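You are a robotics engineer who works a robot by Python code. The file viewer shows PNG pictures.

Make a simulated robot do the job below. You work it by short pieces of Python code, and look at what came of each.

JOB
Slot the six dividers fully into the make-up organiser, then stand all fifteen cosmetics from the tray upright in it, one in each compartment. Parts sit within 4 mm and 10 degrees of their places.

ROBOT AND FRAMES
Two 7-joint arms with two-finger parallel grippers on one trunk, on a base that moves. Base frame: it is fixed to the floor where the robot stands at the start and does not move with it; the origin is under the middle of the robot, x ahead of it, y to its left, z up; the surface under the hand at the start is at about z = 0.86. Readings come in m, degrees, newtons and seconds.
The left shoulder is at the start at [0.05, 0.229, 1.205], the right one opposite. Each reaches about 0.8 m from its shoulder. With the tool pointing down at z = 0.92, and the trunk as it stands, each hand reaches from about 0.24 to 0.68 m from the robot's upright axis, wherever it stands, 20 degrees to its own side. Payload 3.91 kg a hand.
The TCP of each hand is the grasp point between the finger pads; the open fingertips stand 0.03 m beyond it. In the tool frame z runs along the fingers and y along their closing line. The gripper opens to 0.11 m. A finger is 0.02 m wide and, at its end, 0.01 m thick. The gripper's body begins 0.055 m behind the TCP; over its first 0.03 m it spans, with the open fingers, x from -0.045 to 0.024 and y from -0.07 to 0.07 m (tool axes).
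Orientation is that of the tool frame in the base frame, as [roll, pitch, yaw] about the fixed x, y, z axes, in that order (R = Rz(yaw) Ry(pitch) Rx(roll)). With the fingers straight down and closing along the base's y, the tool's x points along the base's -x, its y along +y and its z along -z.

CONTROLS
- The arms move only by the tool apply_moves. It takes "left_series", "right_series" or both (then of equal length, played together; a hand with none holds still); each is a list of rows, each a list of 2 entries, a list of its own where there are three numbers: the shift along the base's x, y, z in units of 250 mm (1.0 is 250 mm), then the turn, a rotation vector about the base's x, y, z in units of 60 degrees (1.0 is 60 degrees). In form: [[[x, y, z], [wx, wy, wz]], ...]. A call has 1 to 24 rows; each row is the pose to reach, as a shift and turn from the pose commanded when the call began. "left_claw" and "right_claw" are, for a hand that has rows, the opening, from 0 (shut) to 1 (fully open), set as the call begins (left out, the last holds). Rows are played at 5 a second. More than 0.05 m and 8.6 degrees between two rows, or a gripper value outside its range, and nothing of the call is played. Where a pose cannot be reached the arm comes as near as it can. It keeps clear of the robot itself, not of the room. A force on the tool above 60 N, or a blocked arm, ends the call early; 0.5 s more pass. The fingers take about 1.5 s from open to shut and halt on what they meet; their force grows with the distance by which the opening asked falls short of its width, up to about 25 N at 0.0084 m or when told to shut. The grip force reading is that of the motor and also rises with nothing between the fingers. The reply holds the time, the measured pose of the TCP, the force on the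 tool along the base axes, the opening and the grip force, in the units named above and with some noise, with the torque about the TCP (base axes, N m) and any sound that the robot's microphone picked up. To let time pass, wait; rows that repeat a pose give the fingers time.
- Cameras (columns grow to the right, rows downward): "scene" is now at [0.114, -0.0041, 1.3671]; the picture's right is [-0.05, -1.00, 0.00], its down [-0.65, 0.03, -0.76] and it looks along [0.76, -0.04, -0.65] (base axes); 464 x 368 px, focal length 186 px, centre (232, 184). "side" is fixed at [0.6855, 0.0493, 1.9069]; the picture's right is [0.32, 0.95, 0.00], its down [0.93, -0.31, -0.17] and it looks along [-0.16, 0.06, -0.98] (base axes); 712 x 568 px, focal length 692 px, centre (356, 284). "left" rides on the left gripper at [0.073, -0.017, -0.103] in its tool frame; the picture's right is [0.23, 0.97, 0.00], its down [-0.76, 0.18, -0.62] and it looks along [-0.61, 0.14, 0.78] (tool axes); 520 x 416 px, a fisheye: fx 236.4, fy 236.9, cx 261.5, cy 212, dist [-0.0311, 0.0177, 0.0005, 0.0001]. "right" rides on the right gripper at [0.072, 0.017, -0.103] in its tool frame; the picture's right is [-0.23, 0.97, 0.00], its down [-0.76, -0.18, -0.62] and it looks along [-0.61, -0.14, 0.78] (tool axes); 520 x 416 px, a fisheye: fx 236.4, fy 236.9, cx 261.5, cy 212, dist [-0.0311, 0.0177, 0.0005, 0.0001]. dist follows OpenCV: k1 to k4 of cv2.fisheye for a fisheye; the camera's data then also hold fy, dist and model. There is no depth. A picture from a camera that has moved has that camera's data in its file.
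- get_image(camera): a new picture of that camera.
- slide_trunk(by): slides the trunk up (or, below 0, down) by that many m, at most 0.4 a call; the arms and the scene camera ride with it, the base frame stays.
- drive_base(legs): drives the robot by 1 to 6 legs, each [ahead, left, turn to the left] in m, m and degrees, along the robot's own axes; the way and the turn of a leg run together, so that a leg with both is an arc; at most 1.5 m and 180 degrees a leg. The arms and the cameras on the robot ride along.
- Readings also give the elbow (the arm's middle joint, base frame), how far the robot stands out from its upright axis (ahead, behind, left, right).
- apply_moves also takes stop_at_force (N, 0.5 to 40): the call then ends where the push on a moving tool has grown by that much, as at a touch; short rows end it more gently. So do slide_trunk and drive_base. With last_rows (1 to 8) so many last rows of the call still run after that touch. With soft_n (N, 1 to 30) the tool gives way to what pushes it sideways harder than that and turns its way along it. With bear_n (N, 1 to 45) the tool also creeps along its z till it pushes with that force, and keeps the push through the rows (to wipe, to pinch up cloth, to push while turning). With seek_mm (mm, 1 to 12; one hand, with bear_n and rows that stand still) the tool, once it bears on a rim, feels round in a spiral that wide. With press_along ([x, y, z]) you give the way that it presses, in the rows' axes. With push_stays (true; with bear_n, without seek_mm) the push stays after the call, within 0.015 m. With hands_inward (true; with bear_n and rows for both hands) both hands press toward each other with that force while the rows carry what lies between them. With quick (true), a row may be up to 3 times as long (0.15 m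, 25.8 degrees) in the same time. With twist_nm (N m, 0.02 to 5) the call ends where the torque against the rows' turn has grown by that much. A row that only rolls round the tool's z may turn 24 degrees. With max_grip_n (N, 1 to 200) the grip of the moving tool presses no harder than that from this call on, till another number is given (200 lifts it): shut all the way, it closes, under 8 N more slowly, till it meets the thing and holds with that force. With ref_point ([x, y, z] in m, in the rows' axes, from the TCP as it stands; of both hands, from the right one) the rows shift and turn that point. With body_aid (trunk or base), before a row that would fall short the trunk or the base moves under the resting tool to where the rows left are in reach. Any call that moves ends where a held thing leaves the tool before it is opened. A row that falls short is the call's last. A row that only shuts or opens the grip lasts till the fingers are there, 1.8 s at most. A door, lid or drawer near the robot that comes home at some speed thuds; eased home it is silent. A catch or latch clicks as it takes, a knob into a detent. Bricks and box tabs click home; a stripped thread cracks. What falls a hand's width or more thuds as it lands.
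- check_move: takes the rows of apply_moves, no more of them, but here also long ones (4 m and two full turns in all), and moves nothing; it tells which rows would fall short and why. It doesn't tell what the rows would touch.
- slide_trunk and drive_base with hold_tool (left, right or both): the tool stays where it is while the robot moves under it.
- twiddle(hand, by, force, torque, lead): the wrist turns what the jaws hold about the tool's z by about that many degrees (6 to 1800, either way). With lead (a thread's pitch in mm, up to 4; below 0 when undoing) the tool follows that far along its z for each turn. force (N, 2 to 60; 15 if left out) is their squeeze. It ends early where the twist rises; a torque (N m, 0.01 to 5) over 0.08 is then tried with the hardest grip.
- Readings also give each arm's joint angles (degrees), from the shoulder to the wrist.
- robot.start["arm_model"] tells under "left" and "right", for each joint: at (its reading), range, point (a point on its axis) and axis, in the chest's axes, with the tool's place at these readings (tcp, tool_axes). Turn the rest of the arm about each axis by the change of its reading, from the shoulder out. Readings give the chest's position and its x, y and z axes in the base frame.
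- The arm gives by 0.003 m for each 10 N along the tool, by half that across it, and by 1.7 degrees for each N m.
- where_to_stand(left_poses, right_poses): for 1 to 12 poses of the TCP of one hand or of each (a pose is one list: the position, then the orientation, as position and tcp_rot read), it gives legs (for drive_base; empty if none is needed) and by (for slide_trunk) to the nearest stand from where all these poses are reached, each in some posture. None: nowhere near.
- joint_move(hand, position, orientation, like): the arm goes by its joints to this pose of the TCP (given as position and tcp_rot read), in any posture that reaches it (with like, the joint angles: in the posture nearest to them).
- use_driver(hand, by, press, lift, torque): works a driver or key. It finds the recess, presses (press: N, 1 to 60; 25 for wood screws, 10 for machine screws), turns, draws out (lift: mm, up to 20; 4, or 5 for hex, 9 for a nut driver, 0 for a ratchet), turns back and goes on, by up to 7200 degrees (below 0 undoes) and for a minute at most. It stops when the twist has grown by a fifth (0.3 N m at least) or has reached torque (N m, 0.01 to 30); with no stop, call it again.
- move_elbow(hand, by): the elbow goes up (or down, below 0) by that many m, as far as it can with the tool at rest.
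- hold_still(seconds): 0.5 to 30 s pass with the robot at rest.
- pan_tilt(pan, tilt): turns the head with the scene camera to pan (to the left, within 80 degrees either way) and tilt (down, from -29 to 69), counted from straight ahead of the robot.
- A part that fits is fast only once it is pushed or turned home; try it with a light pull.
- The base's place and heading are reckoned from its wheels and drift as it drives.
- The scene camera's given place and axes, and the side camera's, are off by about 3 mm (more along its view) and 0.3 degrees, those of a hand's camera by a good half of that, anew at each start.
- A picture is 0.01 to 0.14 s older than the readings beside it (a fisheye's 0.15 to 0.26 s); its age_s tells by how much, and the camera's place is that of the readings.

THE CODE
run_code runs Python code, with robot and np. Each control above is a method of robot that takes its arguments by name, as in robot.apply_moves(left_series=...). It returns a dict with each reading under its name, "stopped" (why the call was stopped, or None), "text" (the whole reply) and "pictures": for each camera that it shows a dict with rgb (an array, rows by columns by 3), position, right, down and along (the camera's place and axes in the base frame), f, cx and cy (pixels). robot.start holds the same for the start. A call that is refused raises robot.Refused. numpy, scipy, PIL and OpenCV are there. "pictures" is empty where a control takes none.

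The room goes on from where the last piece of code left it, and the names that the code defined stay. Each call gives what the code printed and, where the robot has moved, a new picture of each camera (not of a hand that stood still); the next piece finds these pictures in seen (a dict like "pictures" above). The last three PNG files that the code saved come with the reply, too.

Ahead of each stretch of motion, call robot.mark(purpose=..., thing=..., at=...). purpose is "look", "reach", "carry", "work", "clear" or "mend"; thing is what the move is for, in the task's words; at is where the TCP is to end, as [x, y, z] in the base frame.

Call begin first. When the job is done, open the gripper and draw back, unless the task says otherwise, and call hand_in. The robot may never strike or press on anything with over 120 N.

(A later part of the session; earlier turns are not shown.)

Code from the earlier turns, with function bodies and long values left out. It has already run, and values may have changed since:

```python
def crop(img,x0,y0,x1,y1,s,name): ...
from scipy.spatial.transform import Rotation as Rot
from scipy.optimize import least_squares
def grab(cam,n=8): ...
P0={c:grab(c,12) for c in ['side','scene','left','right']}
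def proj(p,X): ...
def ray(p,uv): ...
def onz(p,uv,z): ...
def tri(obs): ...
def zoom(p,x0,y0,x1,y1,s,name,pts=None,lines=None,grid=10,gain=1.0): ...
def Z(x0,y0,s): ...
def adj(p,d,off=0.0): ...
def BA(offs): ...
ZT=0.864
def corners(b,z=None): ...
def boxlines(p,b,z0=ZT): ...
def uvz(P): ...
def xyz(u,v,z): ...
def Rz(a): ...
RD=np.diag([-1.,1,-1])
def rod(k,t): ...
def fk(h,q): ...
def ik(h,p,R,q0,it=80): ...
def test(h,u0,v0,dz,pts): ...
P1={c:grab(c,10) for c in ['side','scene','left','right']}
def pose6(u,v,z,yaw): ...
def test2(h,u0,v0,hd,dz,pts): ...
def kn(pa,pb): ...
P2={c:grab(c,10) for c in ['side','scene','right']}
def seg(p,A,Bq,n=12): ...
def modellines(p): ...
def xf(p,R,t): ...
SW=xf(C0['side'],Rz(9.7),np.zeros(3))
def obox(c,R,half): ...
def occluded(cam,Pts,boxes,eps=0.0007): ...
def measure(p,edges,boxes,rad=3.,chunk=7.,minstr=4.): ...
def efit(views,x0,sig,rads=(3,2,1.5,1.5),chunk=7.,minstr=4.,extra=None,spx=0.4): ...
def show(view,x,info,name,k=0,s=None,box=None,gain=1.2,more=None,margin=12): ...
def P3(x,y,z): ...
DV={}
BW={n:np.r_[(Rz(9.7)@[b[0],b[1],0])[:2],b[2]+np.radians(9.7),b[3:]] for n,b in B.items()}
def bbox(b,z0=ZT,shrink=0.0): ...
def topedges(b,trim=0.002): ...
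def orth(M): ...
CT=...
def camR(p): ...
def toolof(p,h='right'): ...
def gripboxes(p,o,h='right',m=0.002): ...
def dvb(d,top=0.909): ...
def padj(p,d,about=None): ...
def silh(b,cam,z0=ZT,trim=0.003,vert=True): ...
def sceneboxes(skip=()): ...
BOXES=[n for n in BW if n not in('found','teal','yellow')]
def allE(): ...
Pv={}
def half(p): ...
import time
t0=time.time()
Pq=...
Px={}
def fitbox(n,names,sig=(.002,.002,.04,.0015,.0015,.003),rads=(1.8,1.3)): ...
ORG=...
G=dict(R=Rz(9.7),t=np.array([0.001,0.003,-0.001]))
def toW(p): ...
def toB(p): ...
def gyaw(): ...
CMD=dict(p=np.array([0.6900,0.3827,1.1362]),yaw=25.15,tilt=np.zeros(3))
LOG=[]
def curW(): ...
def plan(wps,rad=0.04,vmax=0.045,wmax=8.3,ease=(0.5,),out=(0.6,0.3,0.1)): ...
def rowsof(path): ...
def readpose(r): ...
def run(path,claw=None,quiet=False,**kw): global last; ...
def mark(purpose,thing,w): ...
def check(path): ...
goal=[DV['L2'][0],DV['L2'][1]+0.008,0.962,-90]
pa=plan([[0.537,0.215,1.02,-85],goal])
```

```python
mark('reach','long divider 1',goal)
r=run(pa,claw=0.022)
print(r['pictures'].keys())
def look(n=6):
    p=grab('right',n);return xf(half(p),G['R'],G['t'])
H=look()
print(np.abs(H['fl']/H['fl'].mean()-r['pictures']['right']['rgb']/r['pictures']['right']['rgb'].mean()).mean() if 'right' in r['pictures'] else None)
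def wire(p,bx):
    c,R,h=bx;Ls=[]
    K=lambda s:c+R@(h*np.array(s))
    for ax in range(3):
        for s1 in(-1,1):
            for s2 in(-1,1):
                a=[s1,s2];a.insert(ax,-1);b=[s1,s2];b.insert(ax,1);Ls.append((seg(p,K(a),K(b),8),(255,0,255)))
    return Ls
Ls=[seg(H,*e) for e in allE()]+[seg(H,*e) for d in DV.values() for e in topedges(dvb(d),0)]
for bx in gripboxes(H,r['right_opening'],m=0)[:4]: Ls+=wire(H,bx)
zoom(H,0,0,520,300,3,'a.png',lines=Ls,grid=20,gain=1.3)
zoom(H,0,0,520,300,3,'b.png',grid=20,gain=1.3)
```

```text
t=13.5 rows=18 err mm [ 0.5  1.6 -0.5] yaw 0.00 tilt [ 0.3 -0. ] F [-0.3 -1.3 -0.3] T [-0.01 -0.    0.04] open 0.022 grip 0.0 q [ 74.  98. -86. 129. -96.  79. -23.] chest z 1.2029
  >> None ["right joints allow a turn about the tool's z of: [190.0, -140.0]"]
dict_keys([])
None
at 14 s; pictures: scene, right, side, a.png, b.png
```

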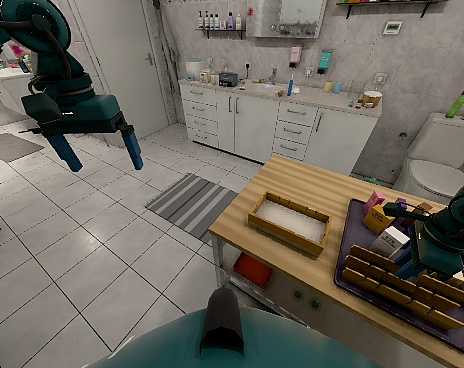

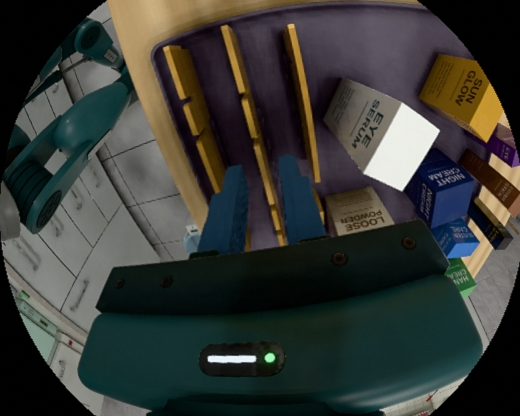

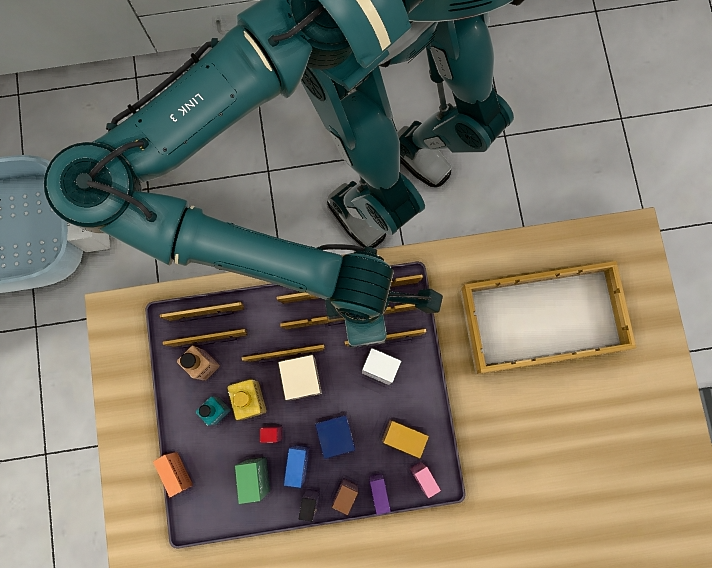

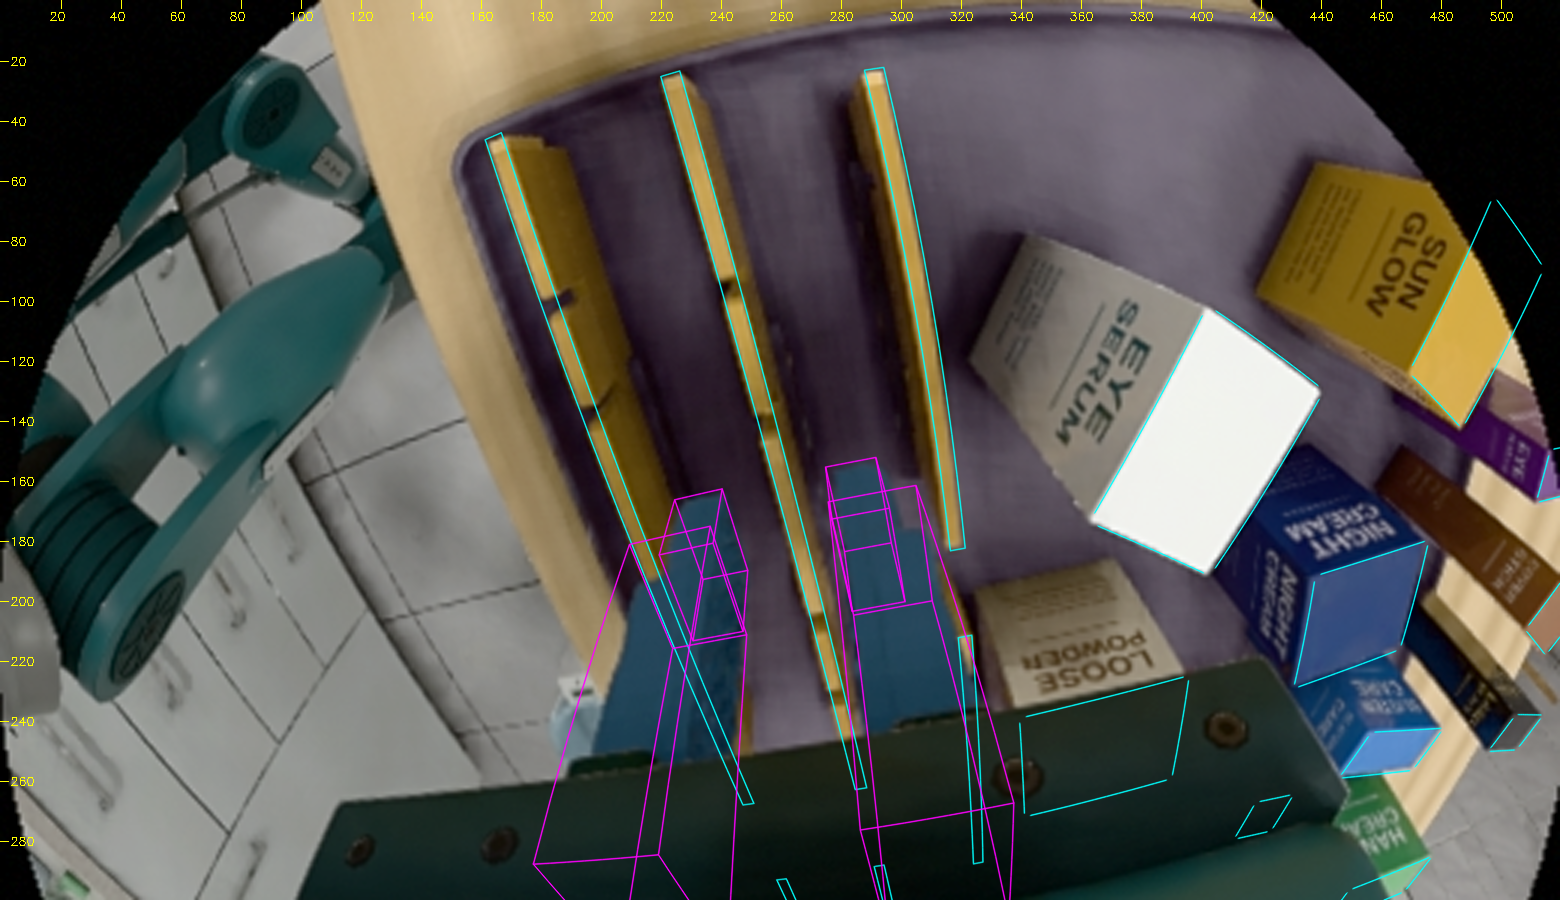

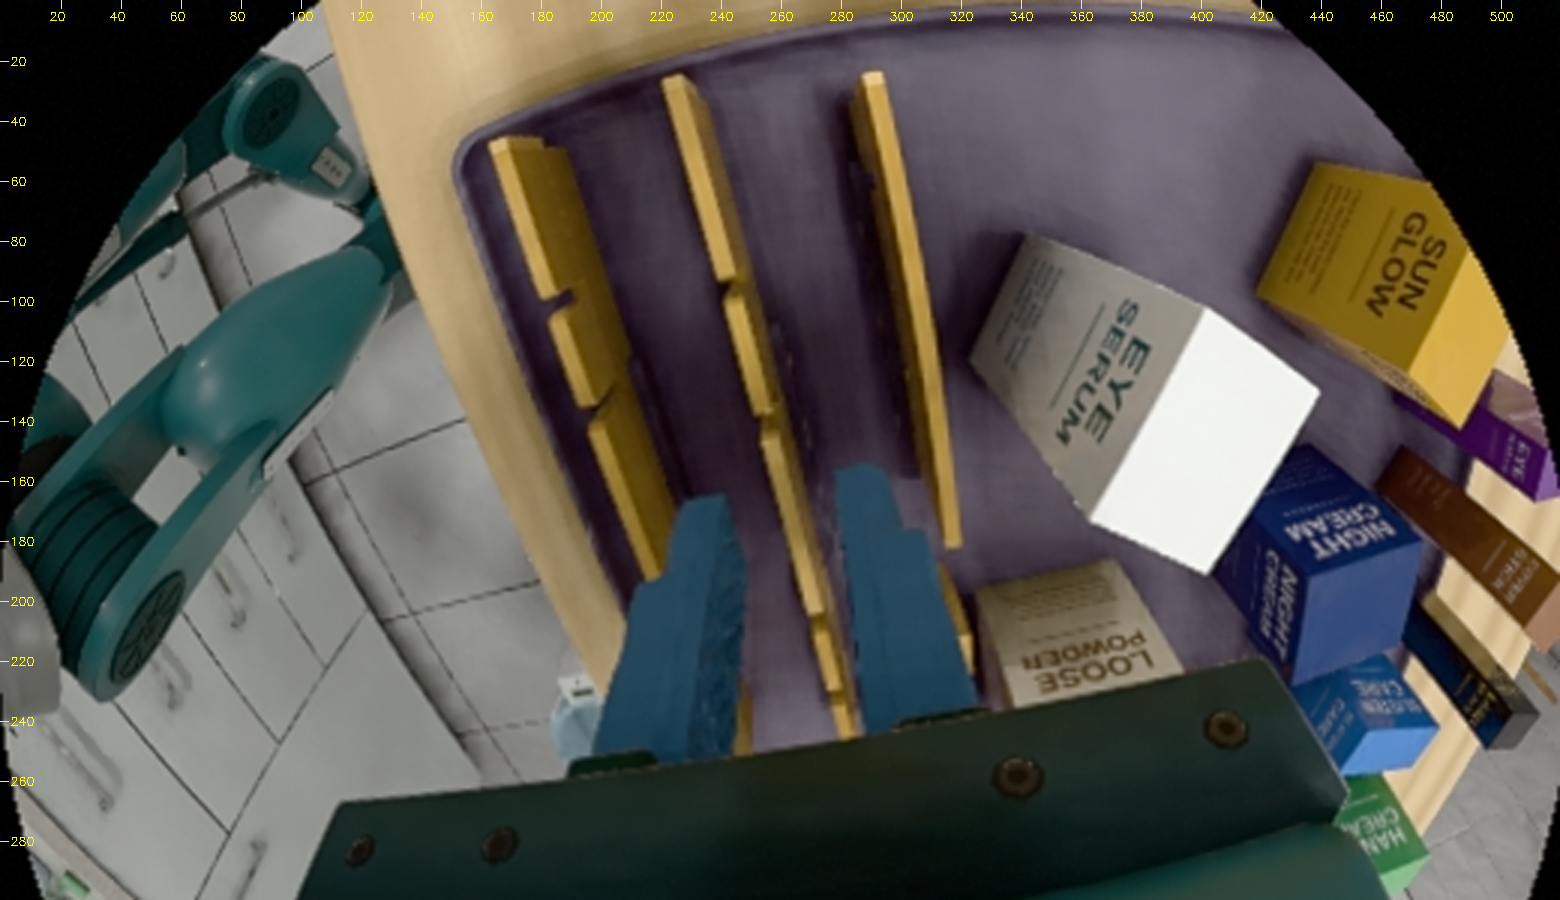

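```python
H1=H
zoom(H,150,15,310,145,9,'a.png',gain=1.5)
zoom(H,190,140,340,260,9,'b.png',gain=1.5)
def dvedges(d,top=0.909,th=0.004,ends=True):
    b=dvb(d,top);b[3]=th;t=corners(b);E=[(t[0],t[1]),(t[3],t[2])]
    if ends: E+=[(t[1],t[2]),(t[0],t[3])]
    return E
E0=[e for n in BOXES for e in silh(BW[n],None,trim=0.002)];SB=sceneboxes()
def v(x):
    c=padj(H,x);E=list(E0)
    for n in ('L1','L2','S4'): E+=dvedges(DV[n],x[6],x[7])
    return c,E,SB+gripboxes(c,.022)
x,info=efit([v],[0,0,0,0,0,0,.909,.004],[.003,.003,.003,.005,.005,.005,.002,.0005],rads=(2.5,1.5,1.2),chunk=6)
print(np.round(x[:3]*1e3,2),np.round(np.degrees(x[3:6]),2),x[6:],info['n'],info['rms'],np.round(info['sd']*1e3,2))
show(v,x,info,'c.png',box=(140,10,520,270))
H1f=v(x)[0]
Rt,tt=toolof(H1f);print(tt,curW(),np.degrees(Rot.from_matrix(Rt@RD.T@Rz(90)).as_rotvec()))
```

```text
[-0.11  0.21  0.01] [-0.1  -0.17  0.08] [0.90690323 0.00416907] 318 0.31270914216301815 [0.16 0.19 0.12 1.38 1.   0.43 0.18 0.05]
[0.53631012 0.19292428 0.96104126] [  0.53520624   0.19085199   0.962      -90.        ] [ 0.16292462 -0.20424364  0.0780425 ]
at 14 s; pictures: a.png, b.png, c.png
```

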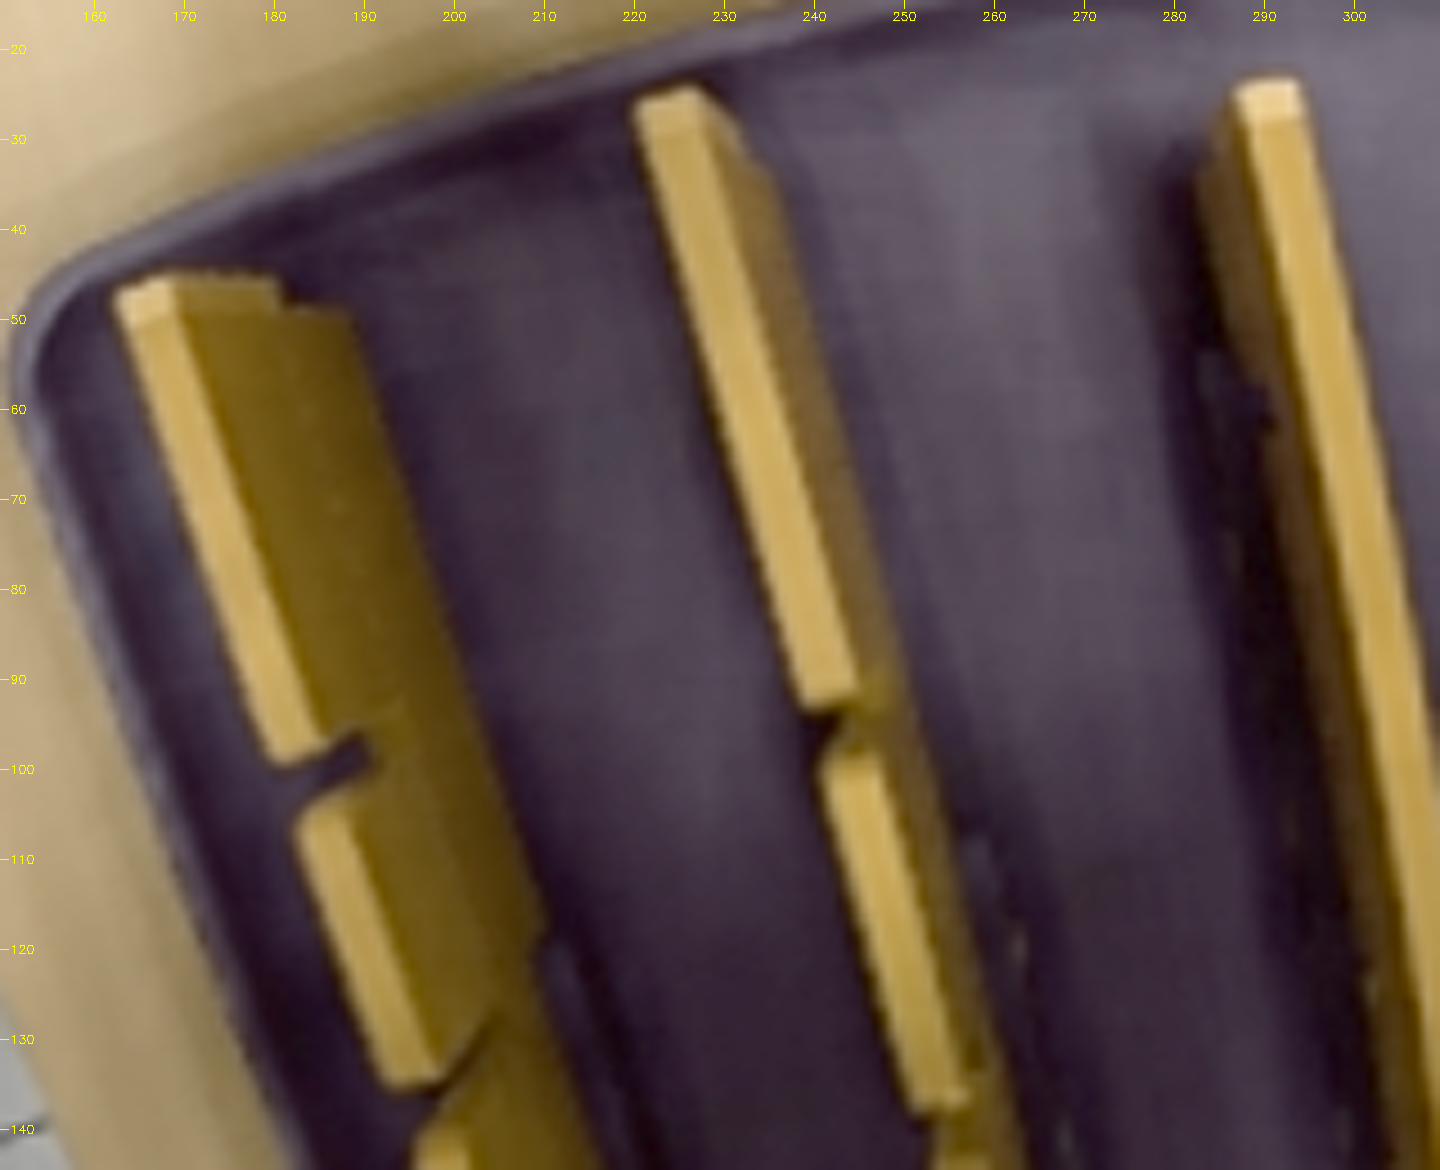

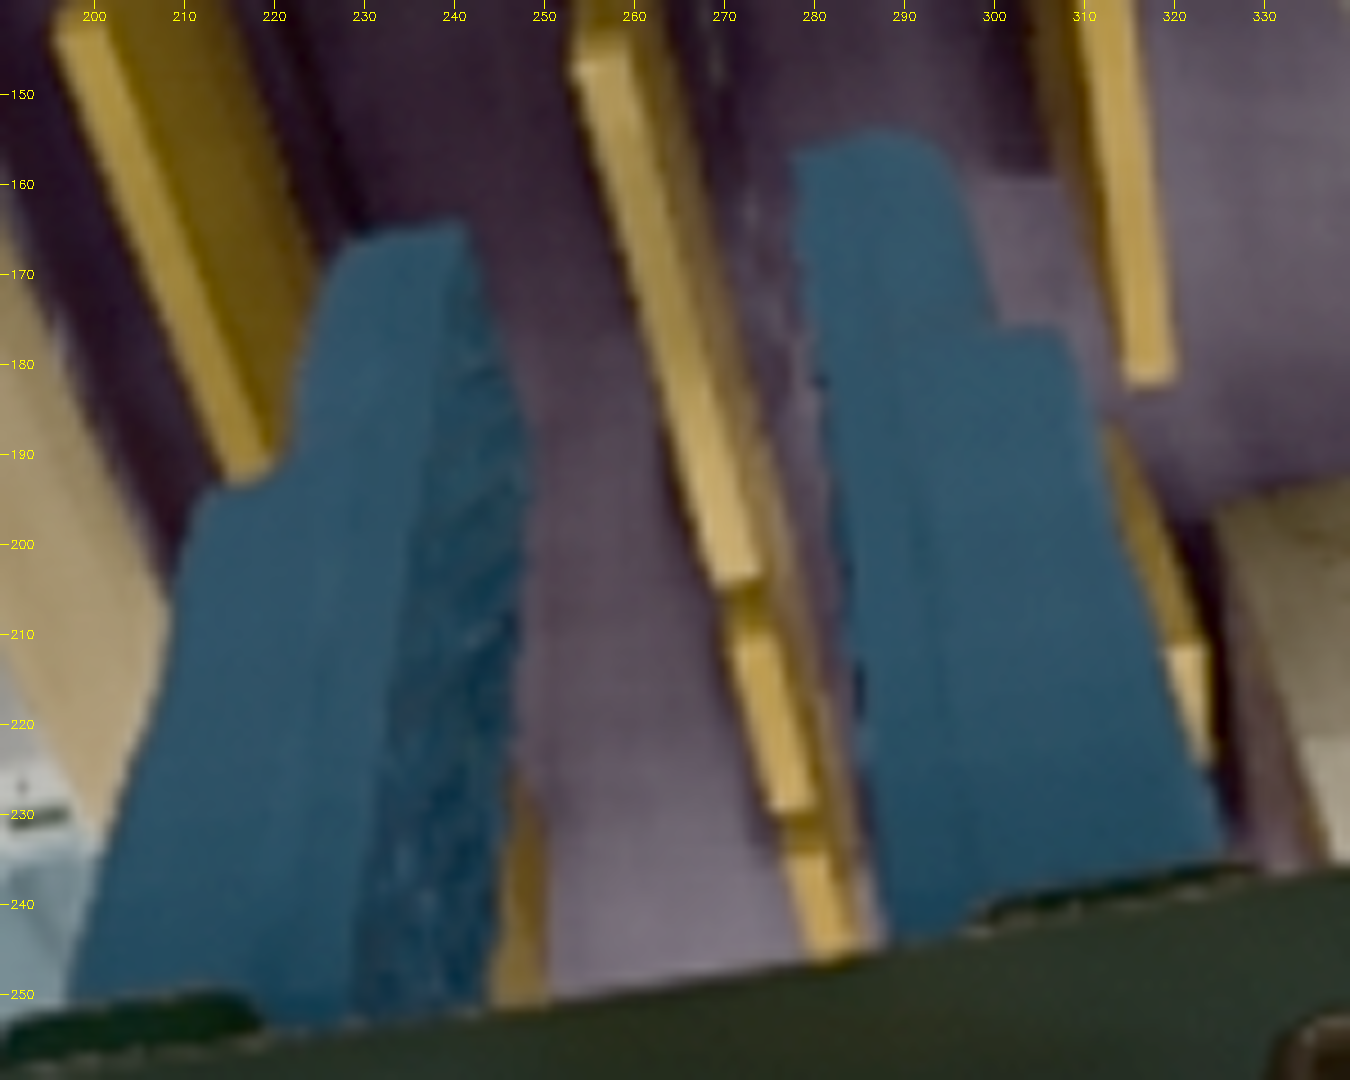

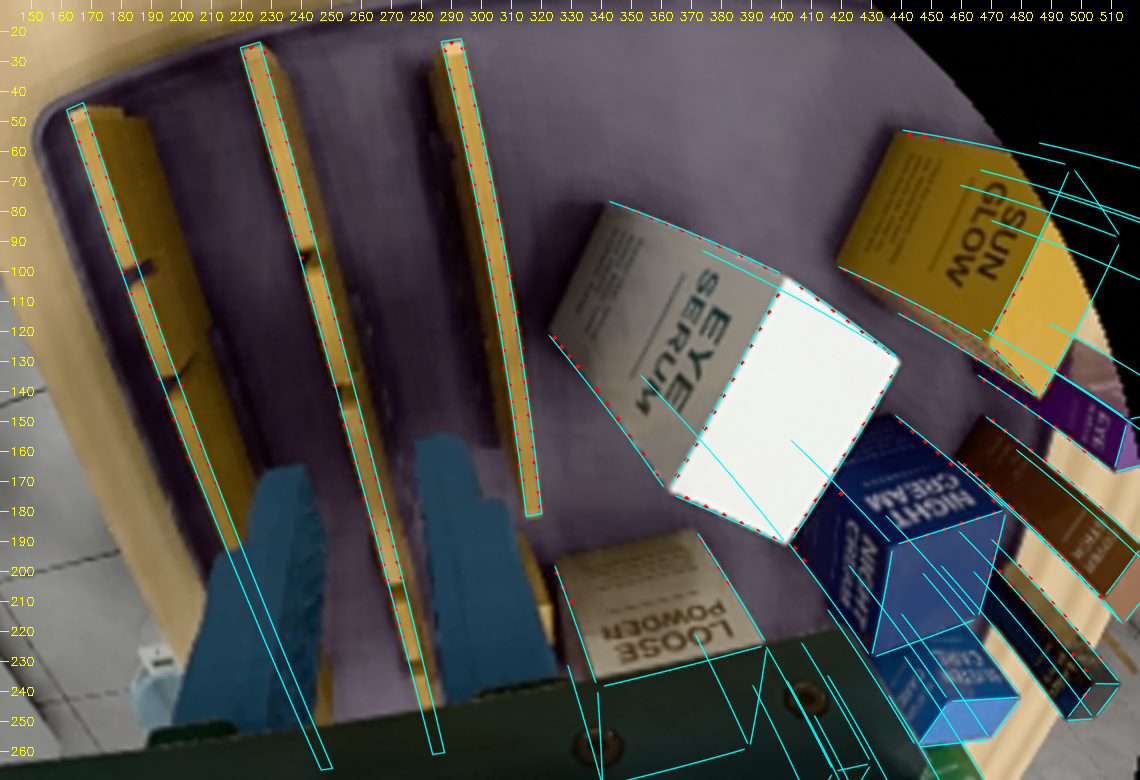

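```python
zoom(P2['right'],125,170,205,265,11,'a.png',gain=1.6,grid=5)
zoom(P2['right'],335,135,425,230,11,'b.png',gain=1.6,grid=5)
pc=dict(H);Rc,tc=CT['right'];pc['position']=tc;pc['right'],pc['down'],pc['along']=Rc.T
fz=Z(190,140,9)
def ony(p,uv,y): d=ray(p,uv);return p['position']+d*(y-p['position'][1])/d[1]
def onx(p,uv,x): d=ray(p,uv);return p['position']+d*(x-p['position'][0])/d[0]
print(onz(pc,fz(463,218),.03),onz(pc,fz(789,151),.03),onz(pc,fz(531,432),.03))
print(ony(pc,fz(463,218),-.011),ony(pc,fz(531,432),-.011),ony(pc,fz(487,1005),-.011),ony(pc,fz(352,1015),-.011))
print('step',onx(pc,fz(1060,330),.010),onx(pc,fz(1000,325),.010),onx(pc,fz(205,490),.010),onx(pc,fz(285,470),.010),onx(pc,fz(1225,860),.012),onx(pc,fz(68,995),.012))
c=H1f
az=Z(150,15,9)
for q in [(176,276),(277,280),(285,305),(350,315),(335,740),(372,770),(548,935)]: print(q,np.round(onx(c,az(*q),DV['L1'][0]+.002),4))
```

```text
[ 0.00955084 -0.01079024  0.03      ] [0.009463   0.01233899 0.03      ] [-0.00879693 -0.01071584  0.03      ]
[ 0.00907571 -0.011       0.0310001 ] [-0.00963044 -0.011       0.03135847] [-0.00958978 -0.011      -0.02549266] [ 0.00839489 -0.011      -0.04180734]
step [ 0.01        0.02618707 -0.00053345] [0.01       0.02297969 0.00116118] [ 0.01       -0.02451632  0.0004567 ] [ 0.01       -0.01944371  0.00077547] [ 0.012       0.0261542  -0.04463353] [ 0.012      -0.02315406 -0.04173124]
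(176, 276) [0.4973 0.2904 0.9042]
(277, 280) [0.4973 0.2903 0.8802]
(285, 305) [0.4973 0.2879 0.8802]
(350, 315) [0.4973 0.2868 0.8617]
(335, 740) [0.4973 0.2505 0.903 ]
(372, 770) [0.4973 0.2465 0.8969]
(548, 935) [0.4973 0.2209 0.8622]
at 14 s; pictures: a.png, b.png
```

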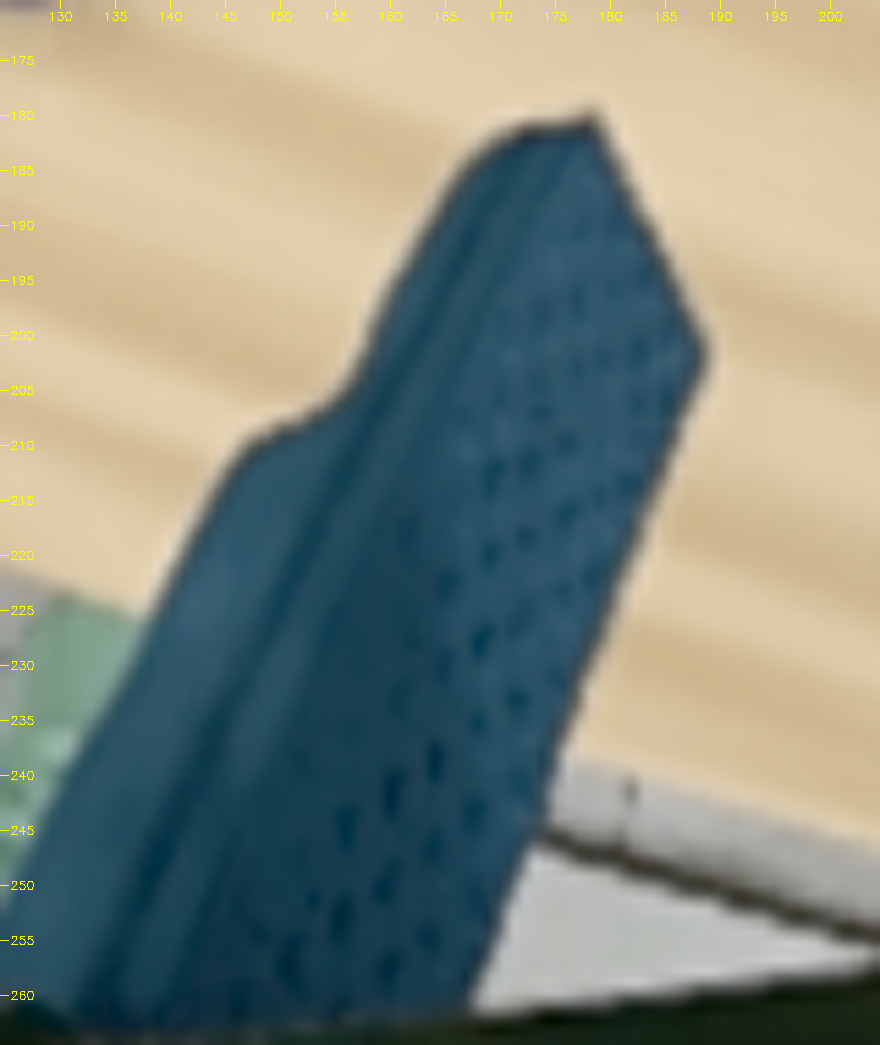

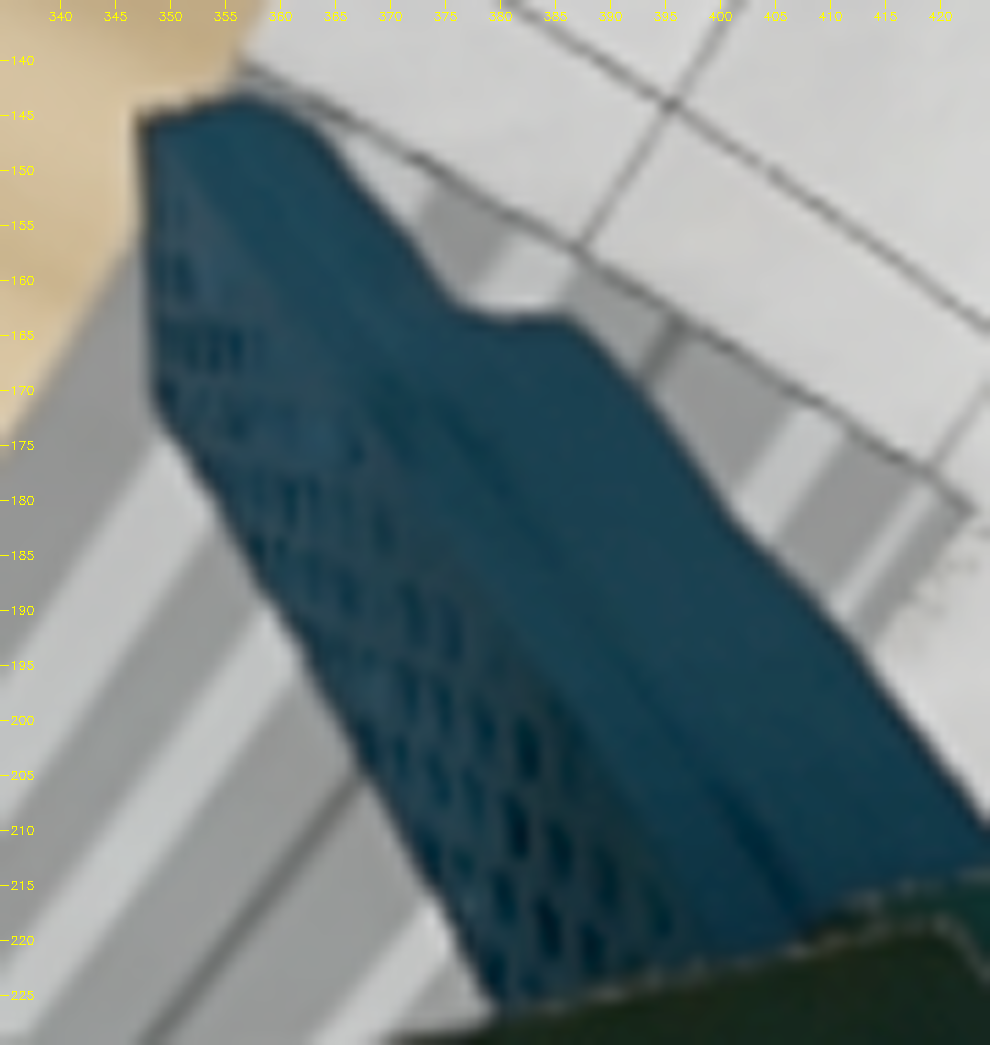

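```python
za=Z(125,170,11);zb=Z(335,135,11)
FO=[(.1101,-1,1,za(597,109)),(.1101,-1,-1,za(711,352)),(.1101,1,1,zb(136,108)),(.1101,1,-1,zb(152,405)),(.022,-1,1,fz(463,218)),(.022,-1,-1,fz(531,432)),(.022,1,1,fz(789,151))]
def res(x):
    c=padj(pc,x[:6]);o=[]
    for op,sy,sx,uv in FO: o+=list((proj(c,[sx*x[6],sy*(op/2+x[7]),.03])[0]-uv)/.3)
    return np.r_[o,x[:3]/.0017,x[3:6]/np.radians(.17),(x[6]-.0095)/.001,x[7]/.001]
s=least_squares(res,[0,0,0,0,0,0,.0095,0],x_scale=1e-3);print(np.round(s.x[:3]*1e3,2),np.round(np.degrees(s.x[3:6]),2),s.x[6:],np.round(s.fun[:14]*.3,2))
c=padj(pc,s.x[:6]);CT['right']=(camR(c),c['position']);print(CT['right'])
Rt,tt=toolof(H1f);print(tt,curW(),np.degrees(Rot.from_matrix(Rt@RD.T@Rz(90)).as_rotvec()))
Rt,tt=toolof(Pv['r2'][0]);print(tt,toW([0.6900,0.3827,1.1362]),np.degrees(Rot.from_matrix(Rt@RD.T@Rz(-34.85)).as_rotvec()))
```

```text
[-0.81 -0.79  1.74] [ 0.12  0.01 -0.02] [0.00944416 0.00046066] [-0.23 -0.37 -0.05 -0.38 -0.07  0.15 -0.27 -0.78  0.09  0.15  0.26  1.12
  0.2   0.05]
(array([[-0.22729846, -0.76094895, -0.60769409],
       [ 0.97381979, -0.17554133, -0.1444308 ],
       [ 0.00322904, -0.62461343,  0.78092742]]), array([ 0.07169372,  0.01620892, -0.10075605]))
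[0.53728426 0.19371616 0.9627682 ] [  0.53520624   0.19085199   0.962      -90.        ] [ 0.15379237 -0.3263958   0.05825883]
[0.61772644 0.49709537 1.13499561] [0.61665451 0.49648639 1.1352    ] [-0.092447    0.0988102   0.07245845]
at 14 s; pictures: none, as the robot has not moved
```

```python
off=tt0=toolof(H1f)[1]-curW()[:3]
g=np.r_[np.array([DV['L2'][0],DV['L2'][1]+0.008,0.920])-off,-90]
mark('reach','long divider 1',g)
pa=plan([g],vmax=0.02,out=(0.6,0.2));r=run(pa)
r=run([g],claw=0.0)
H2=look()
def fitcam(H,o,skip=(),sig=(.003,.003,.003,.005,.005,.005),rads=(3,1.8,1.2),org=False,held=None,x0=None):
    E=[e for n in BW if n not in skip and n in BOXES for e in silh(BW[n],None,trim=0.002)]
    for n in DV:
        if n not in skip: E+=dvedges(DV[n],0.9075,0.0042,ends=False)
    SB=sceneboxes(skip)
    def v(x):
        c=padj(H,x);return c,E,SB+gripboxes(c,o)
    x,info=efit([v],np.zeros(6) if x0 is None else x0,sig,rads=rads,chunk=6)
    c=v(x)[0];Rt,tt=toolof(c);w=curW()
    print('cam adj',np.round(x[:3]*1e3,1),np.round(np.degrees(x[3:]),2),'n',info['n'],'rms %.2f'%info['rms'],'| tcp',np.round(tt,4),'tcp-cmd',np.round((tt-w[:3])*1e3,1),'rot',np.round(np.degrees(Rot.from_matrix(Rt@RD.T@Rz(-w[3])).as_rotvec()),2))
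    return c,v,x,info
H2f,v,x,info=fitcam(H2,0.004,skip=('L2',))
show(v,x,info,'a.png',box=(120,0,520,270),more=[(seg(H2f,*e),(255,0,255)) for e in dvedges(DV['L2'],0.9075)])
zoom(H2,190,0,340,200,6,'b.png',gain=1.4)
```

```text
t=14.6 rows=4 err mm [ 1.6  1.6 -0.4] yaw 0.20 tilt [0.2 0.1] F [-0.5  1.1 -0.1] T [-0.02  0.04  0.  ] open 0.022 grip 0.1 q [  69.   96.  -91.  127. -101.   72.  -22.] chest z 1.2029
  >> None ["right joints allow a turn about the tool's z of: [190.0, -150.0]"]
t=15.4 rows=1 err mm [ 1.4  1.6 -0.4] yaw 0.00 tilt [0.3 0.1] F [-0.2 -0.3  0. ] T [-0.01  0.02 -0.01] open 0.003 grip 24.8 q [  69.   96.  -91.  127. -101.   72.  -22.] chest z 1.2029
  >> None ["right joints allow a turn about the tool's z of: [190.0, -150.0]"]
cam adj [-0.1  0.2 -2.5] [-0.12 -0.05  0.24] n 219 rms 0.31 | tcp [0.5359 0.1904 0.919 ] tcp-cmd [ 2.7  2.4 -0.2] rot [ 0.06 -0.21  0.19]
at 15 s; pictures: scene, right, side, a.png, b.png
```

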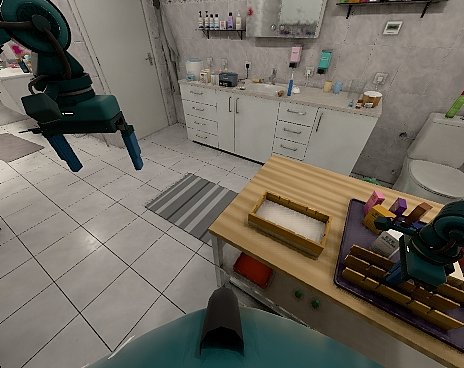

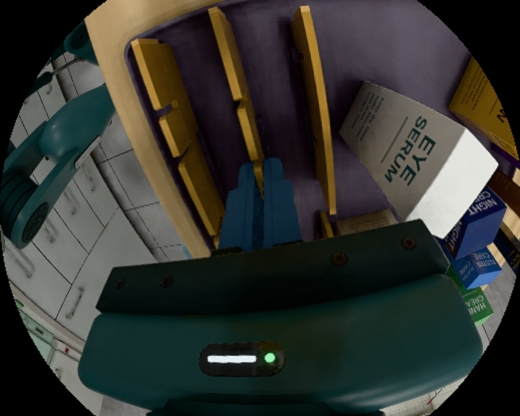

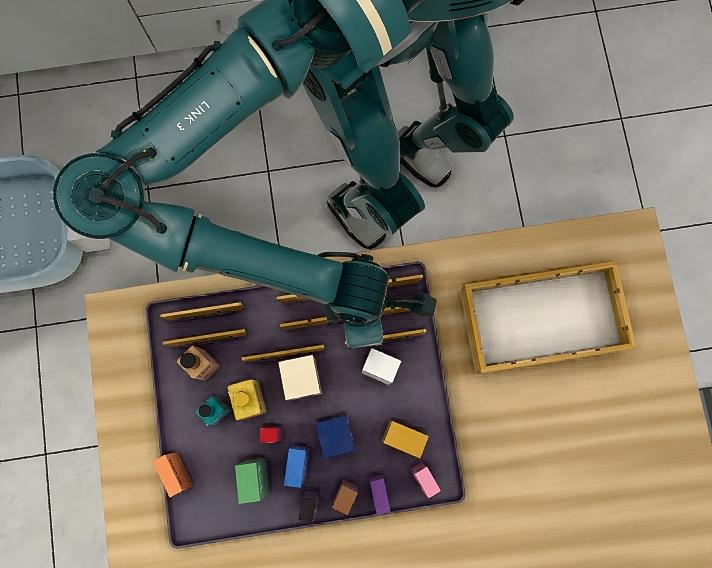

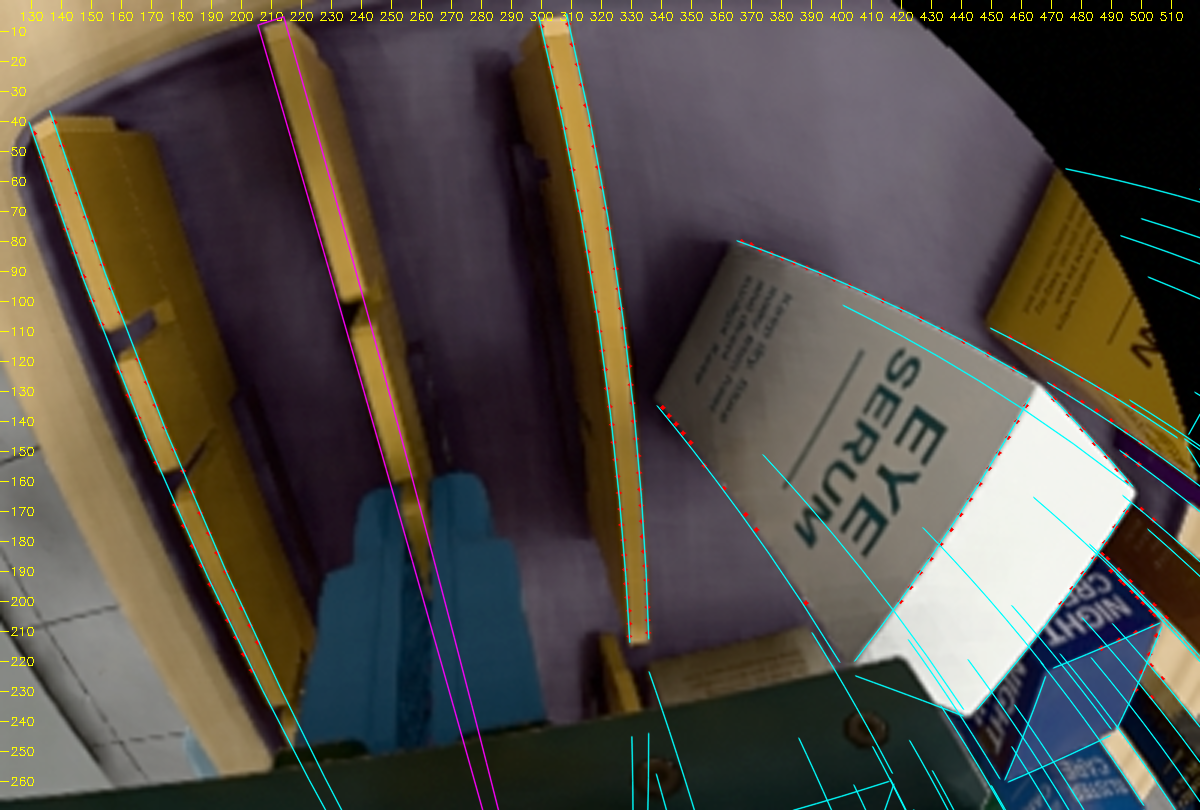

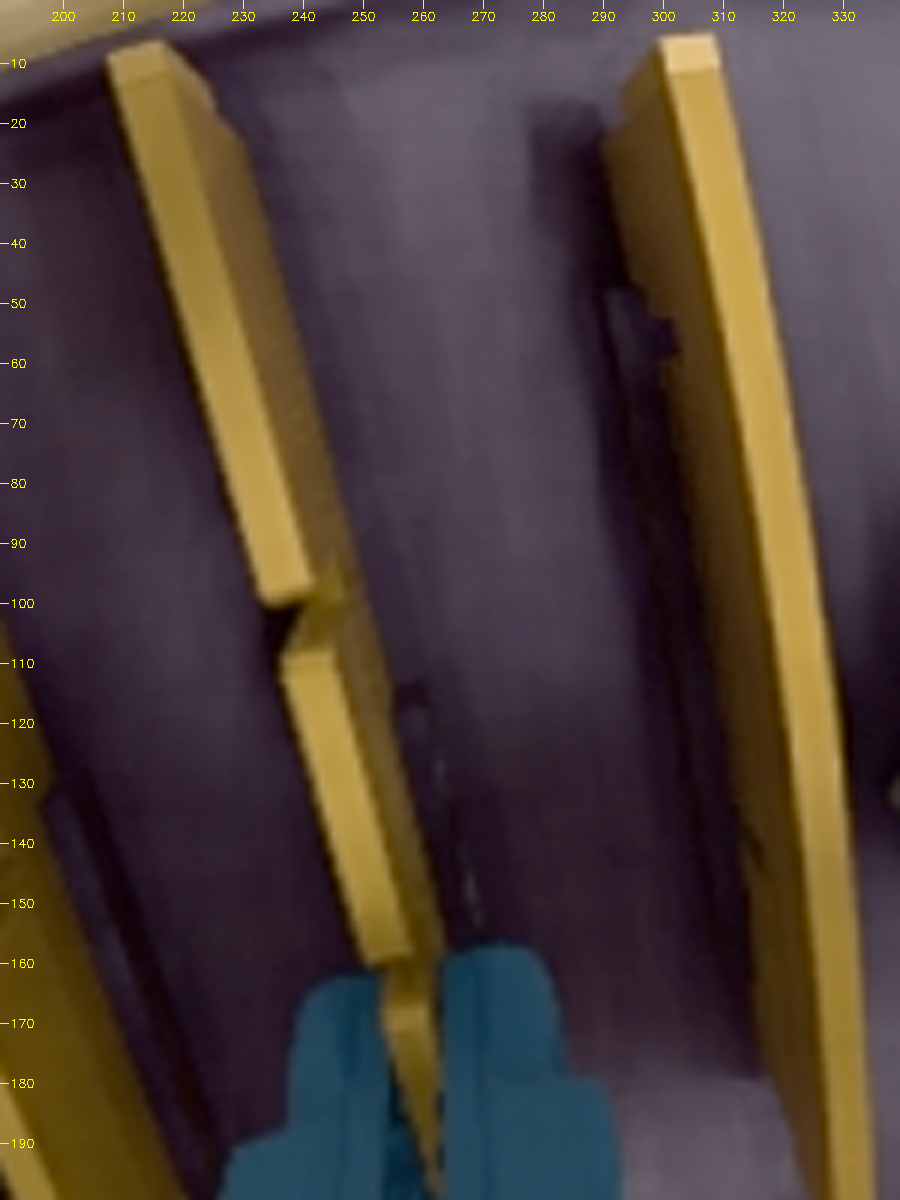

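```python
c0=curW()
g=np.array([0.5617-.0015,0.4705-.0015,0.976,-90])
mark('carry','long divider 1',np.r_[g[:2],0.935])
pa=plan([[c0[0],c0[1],0.992,-90],[g[0],g[1],0.992,-90],g],rad=0.04,ease=(0.3,0.6));print(np.round(pa,3))
r=run(pa)
H3=look()
zoom(H3,60,0,480,270,3,'a.png',lines=[seg(H3,*e) for e in topedges(ORG,0)],gain=1.2,grid=20)
zoom(H3,170,0,300,110,10,'b.png',gain=1.2)
```

```text
[[  0.533   0.188   0.932 -90.   ]
 [  0.533   0.188   0.959 -90.   ]
 [  0.536   0.214   0.99  -90.   ]
 [  0.54    0.258   0.992 -90.   ]
 [  0.544   0.301   0.992 -90.   ]
 [  0.548   0.345   0.992 -90.   ]
 [  0.552   0.389   0.992 -90.   ]
 [  0.557   0.433   0.992 -90.   ]
 [  0.559   0.459   0.988 -90.   ]
 [  0.56    0.468   0.98  -90.   ]
 [  0.56    0.469   0.976 -90.   ]]
t=18.1 rows=11 err mm [2.1 1.6 0.5] yaw 0.10 tilt [0.2 0.1] F [ 0.2 -0.2 -0.9] T [-0.    0.01 -0.01] open 0.0027 grip 25.1 q [ 82.  43. -86. 100. -96.  89.   1.] chest z 1.2032
  >> None ["right joints allow a turn about the tool's z of: [170.0, -170.0]"]
at 18 s; pictures: scene, right, side, a.png, b.png
```

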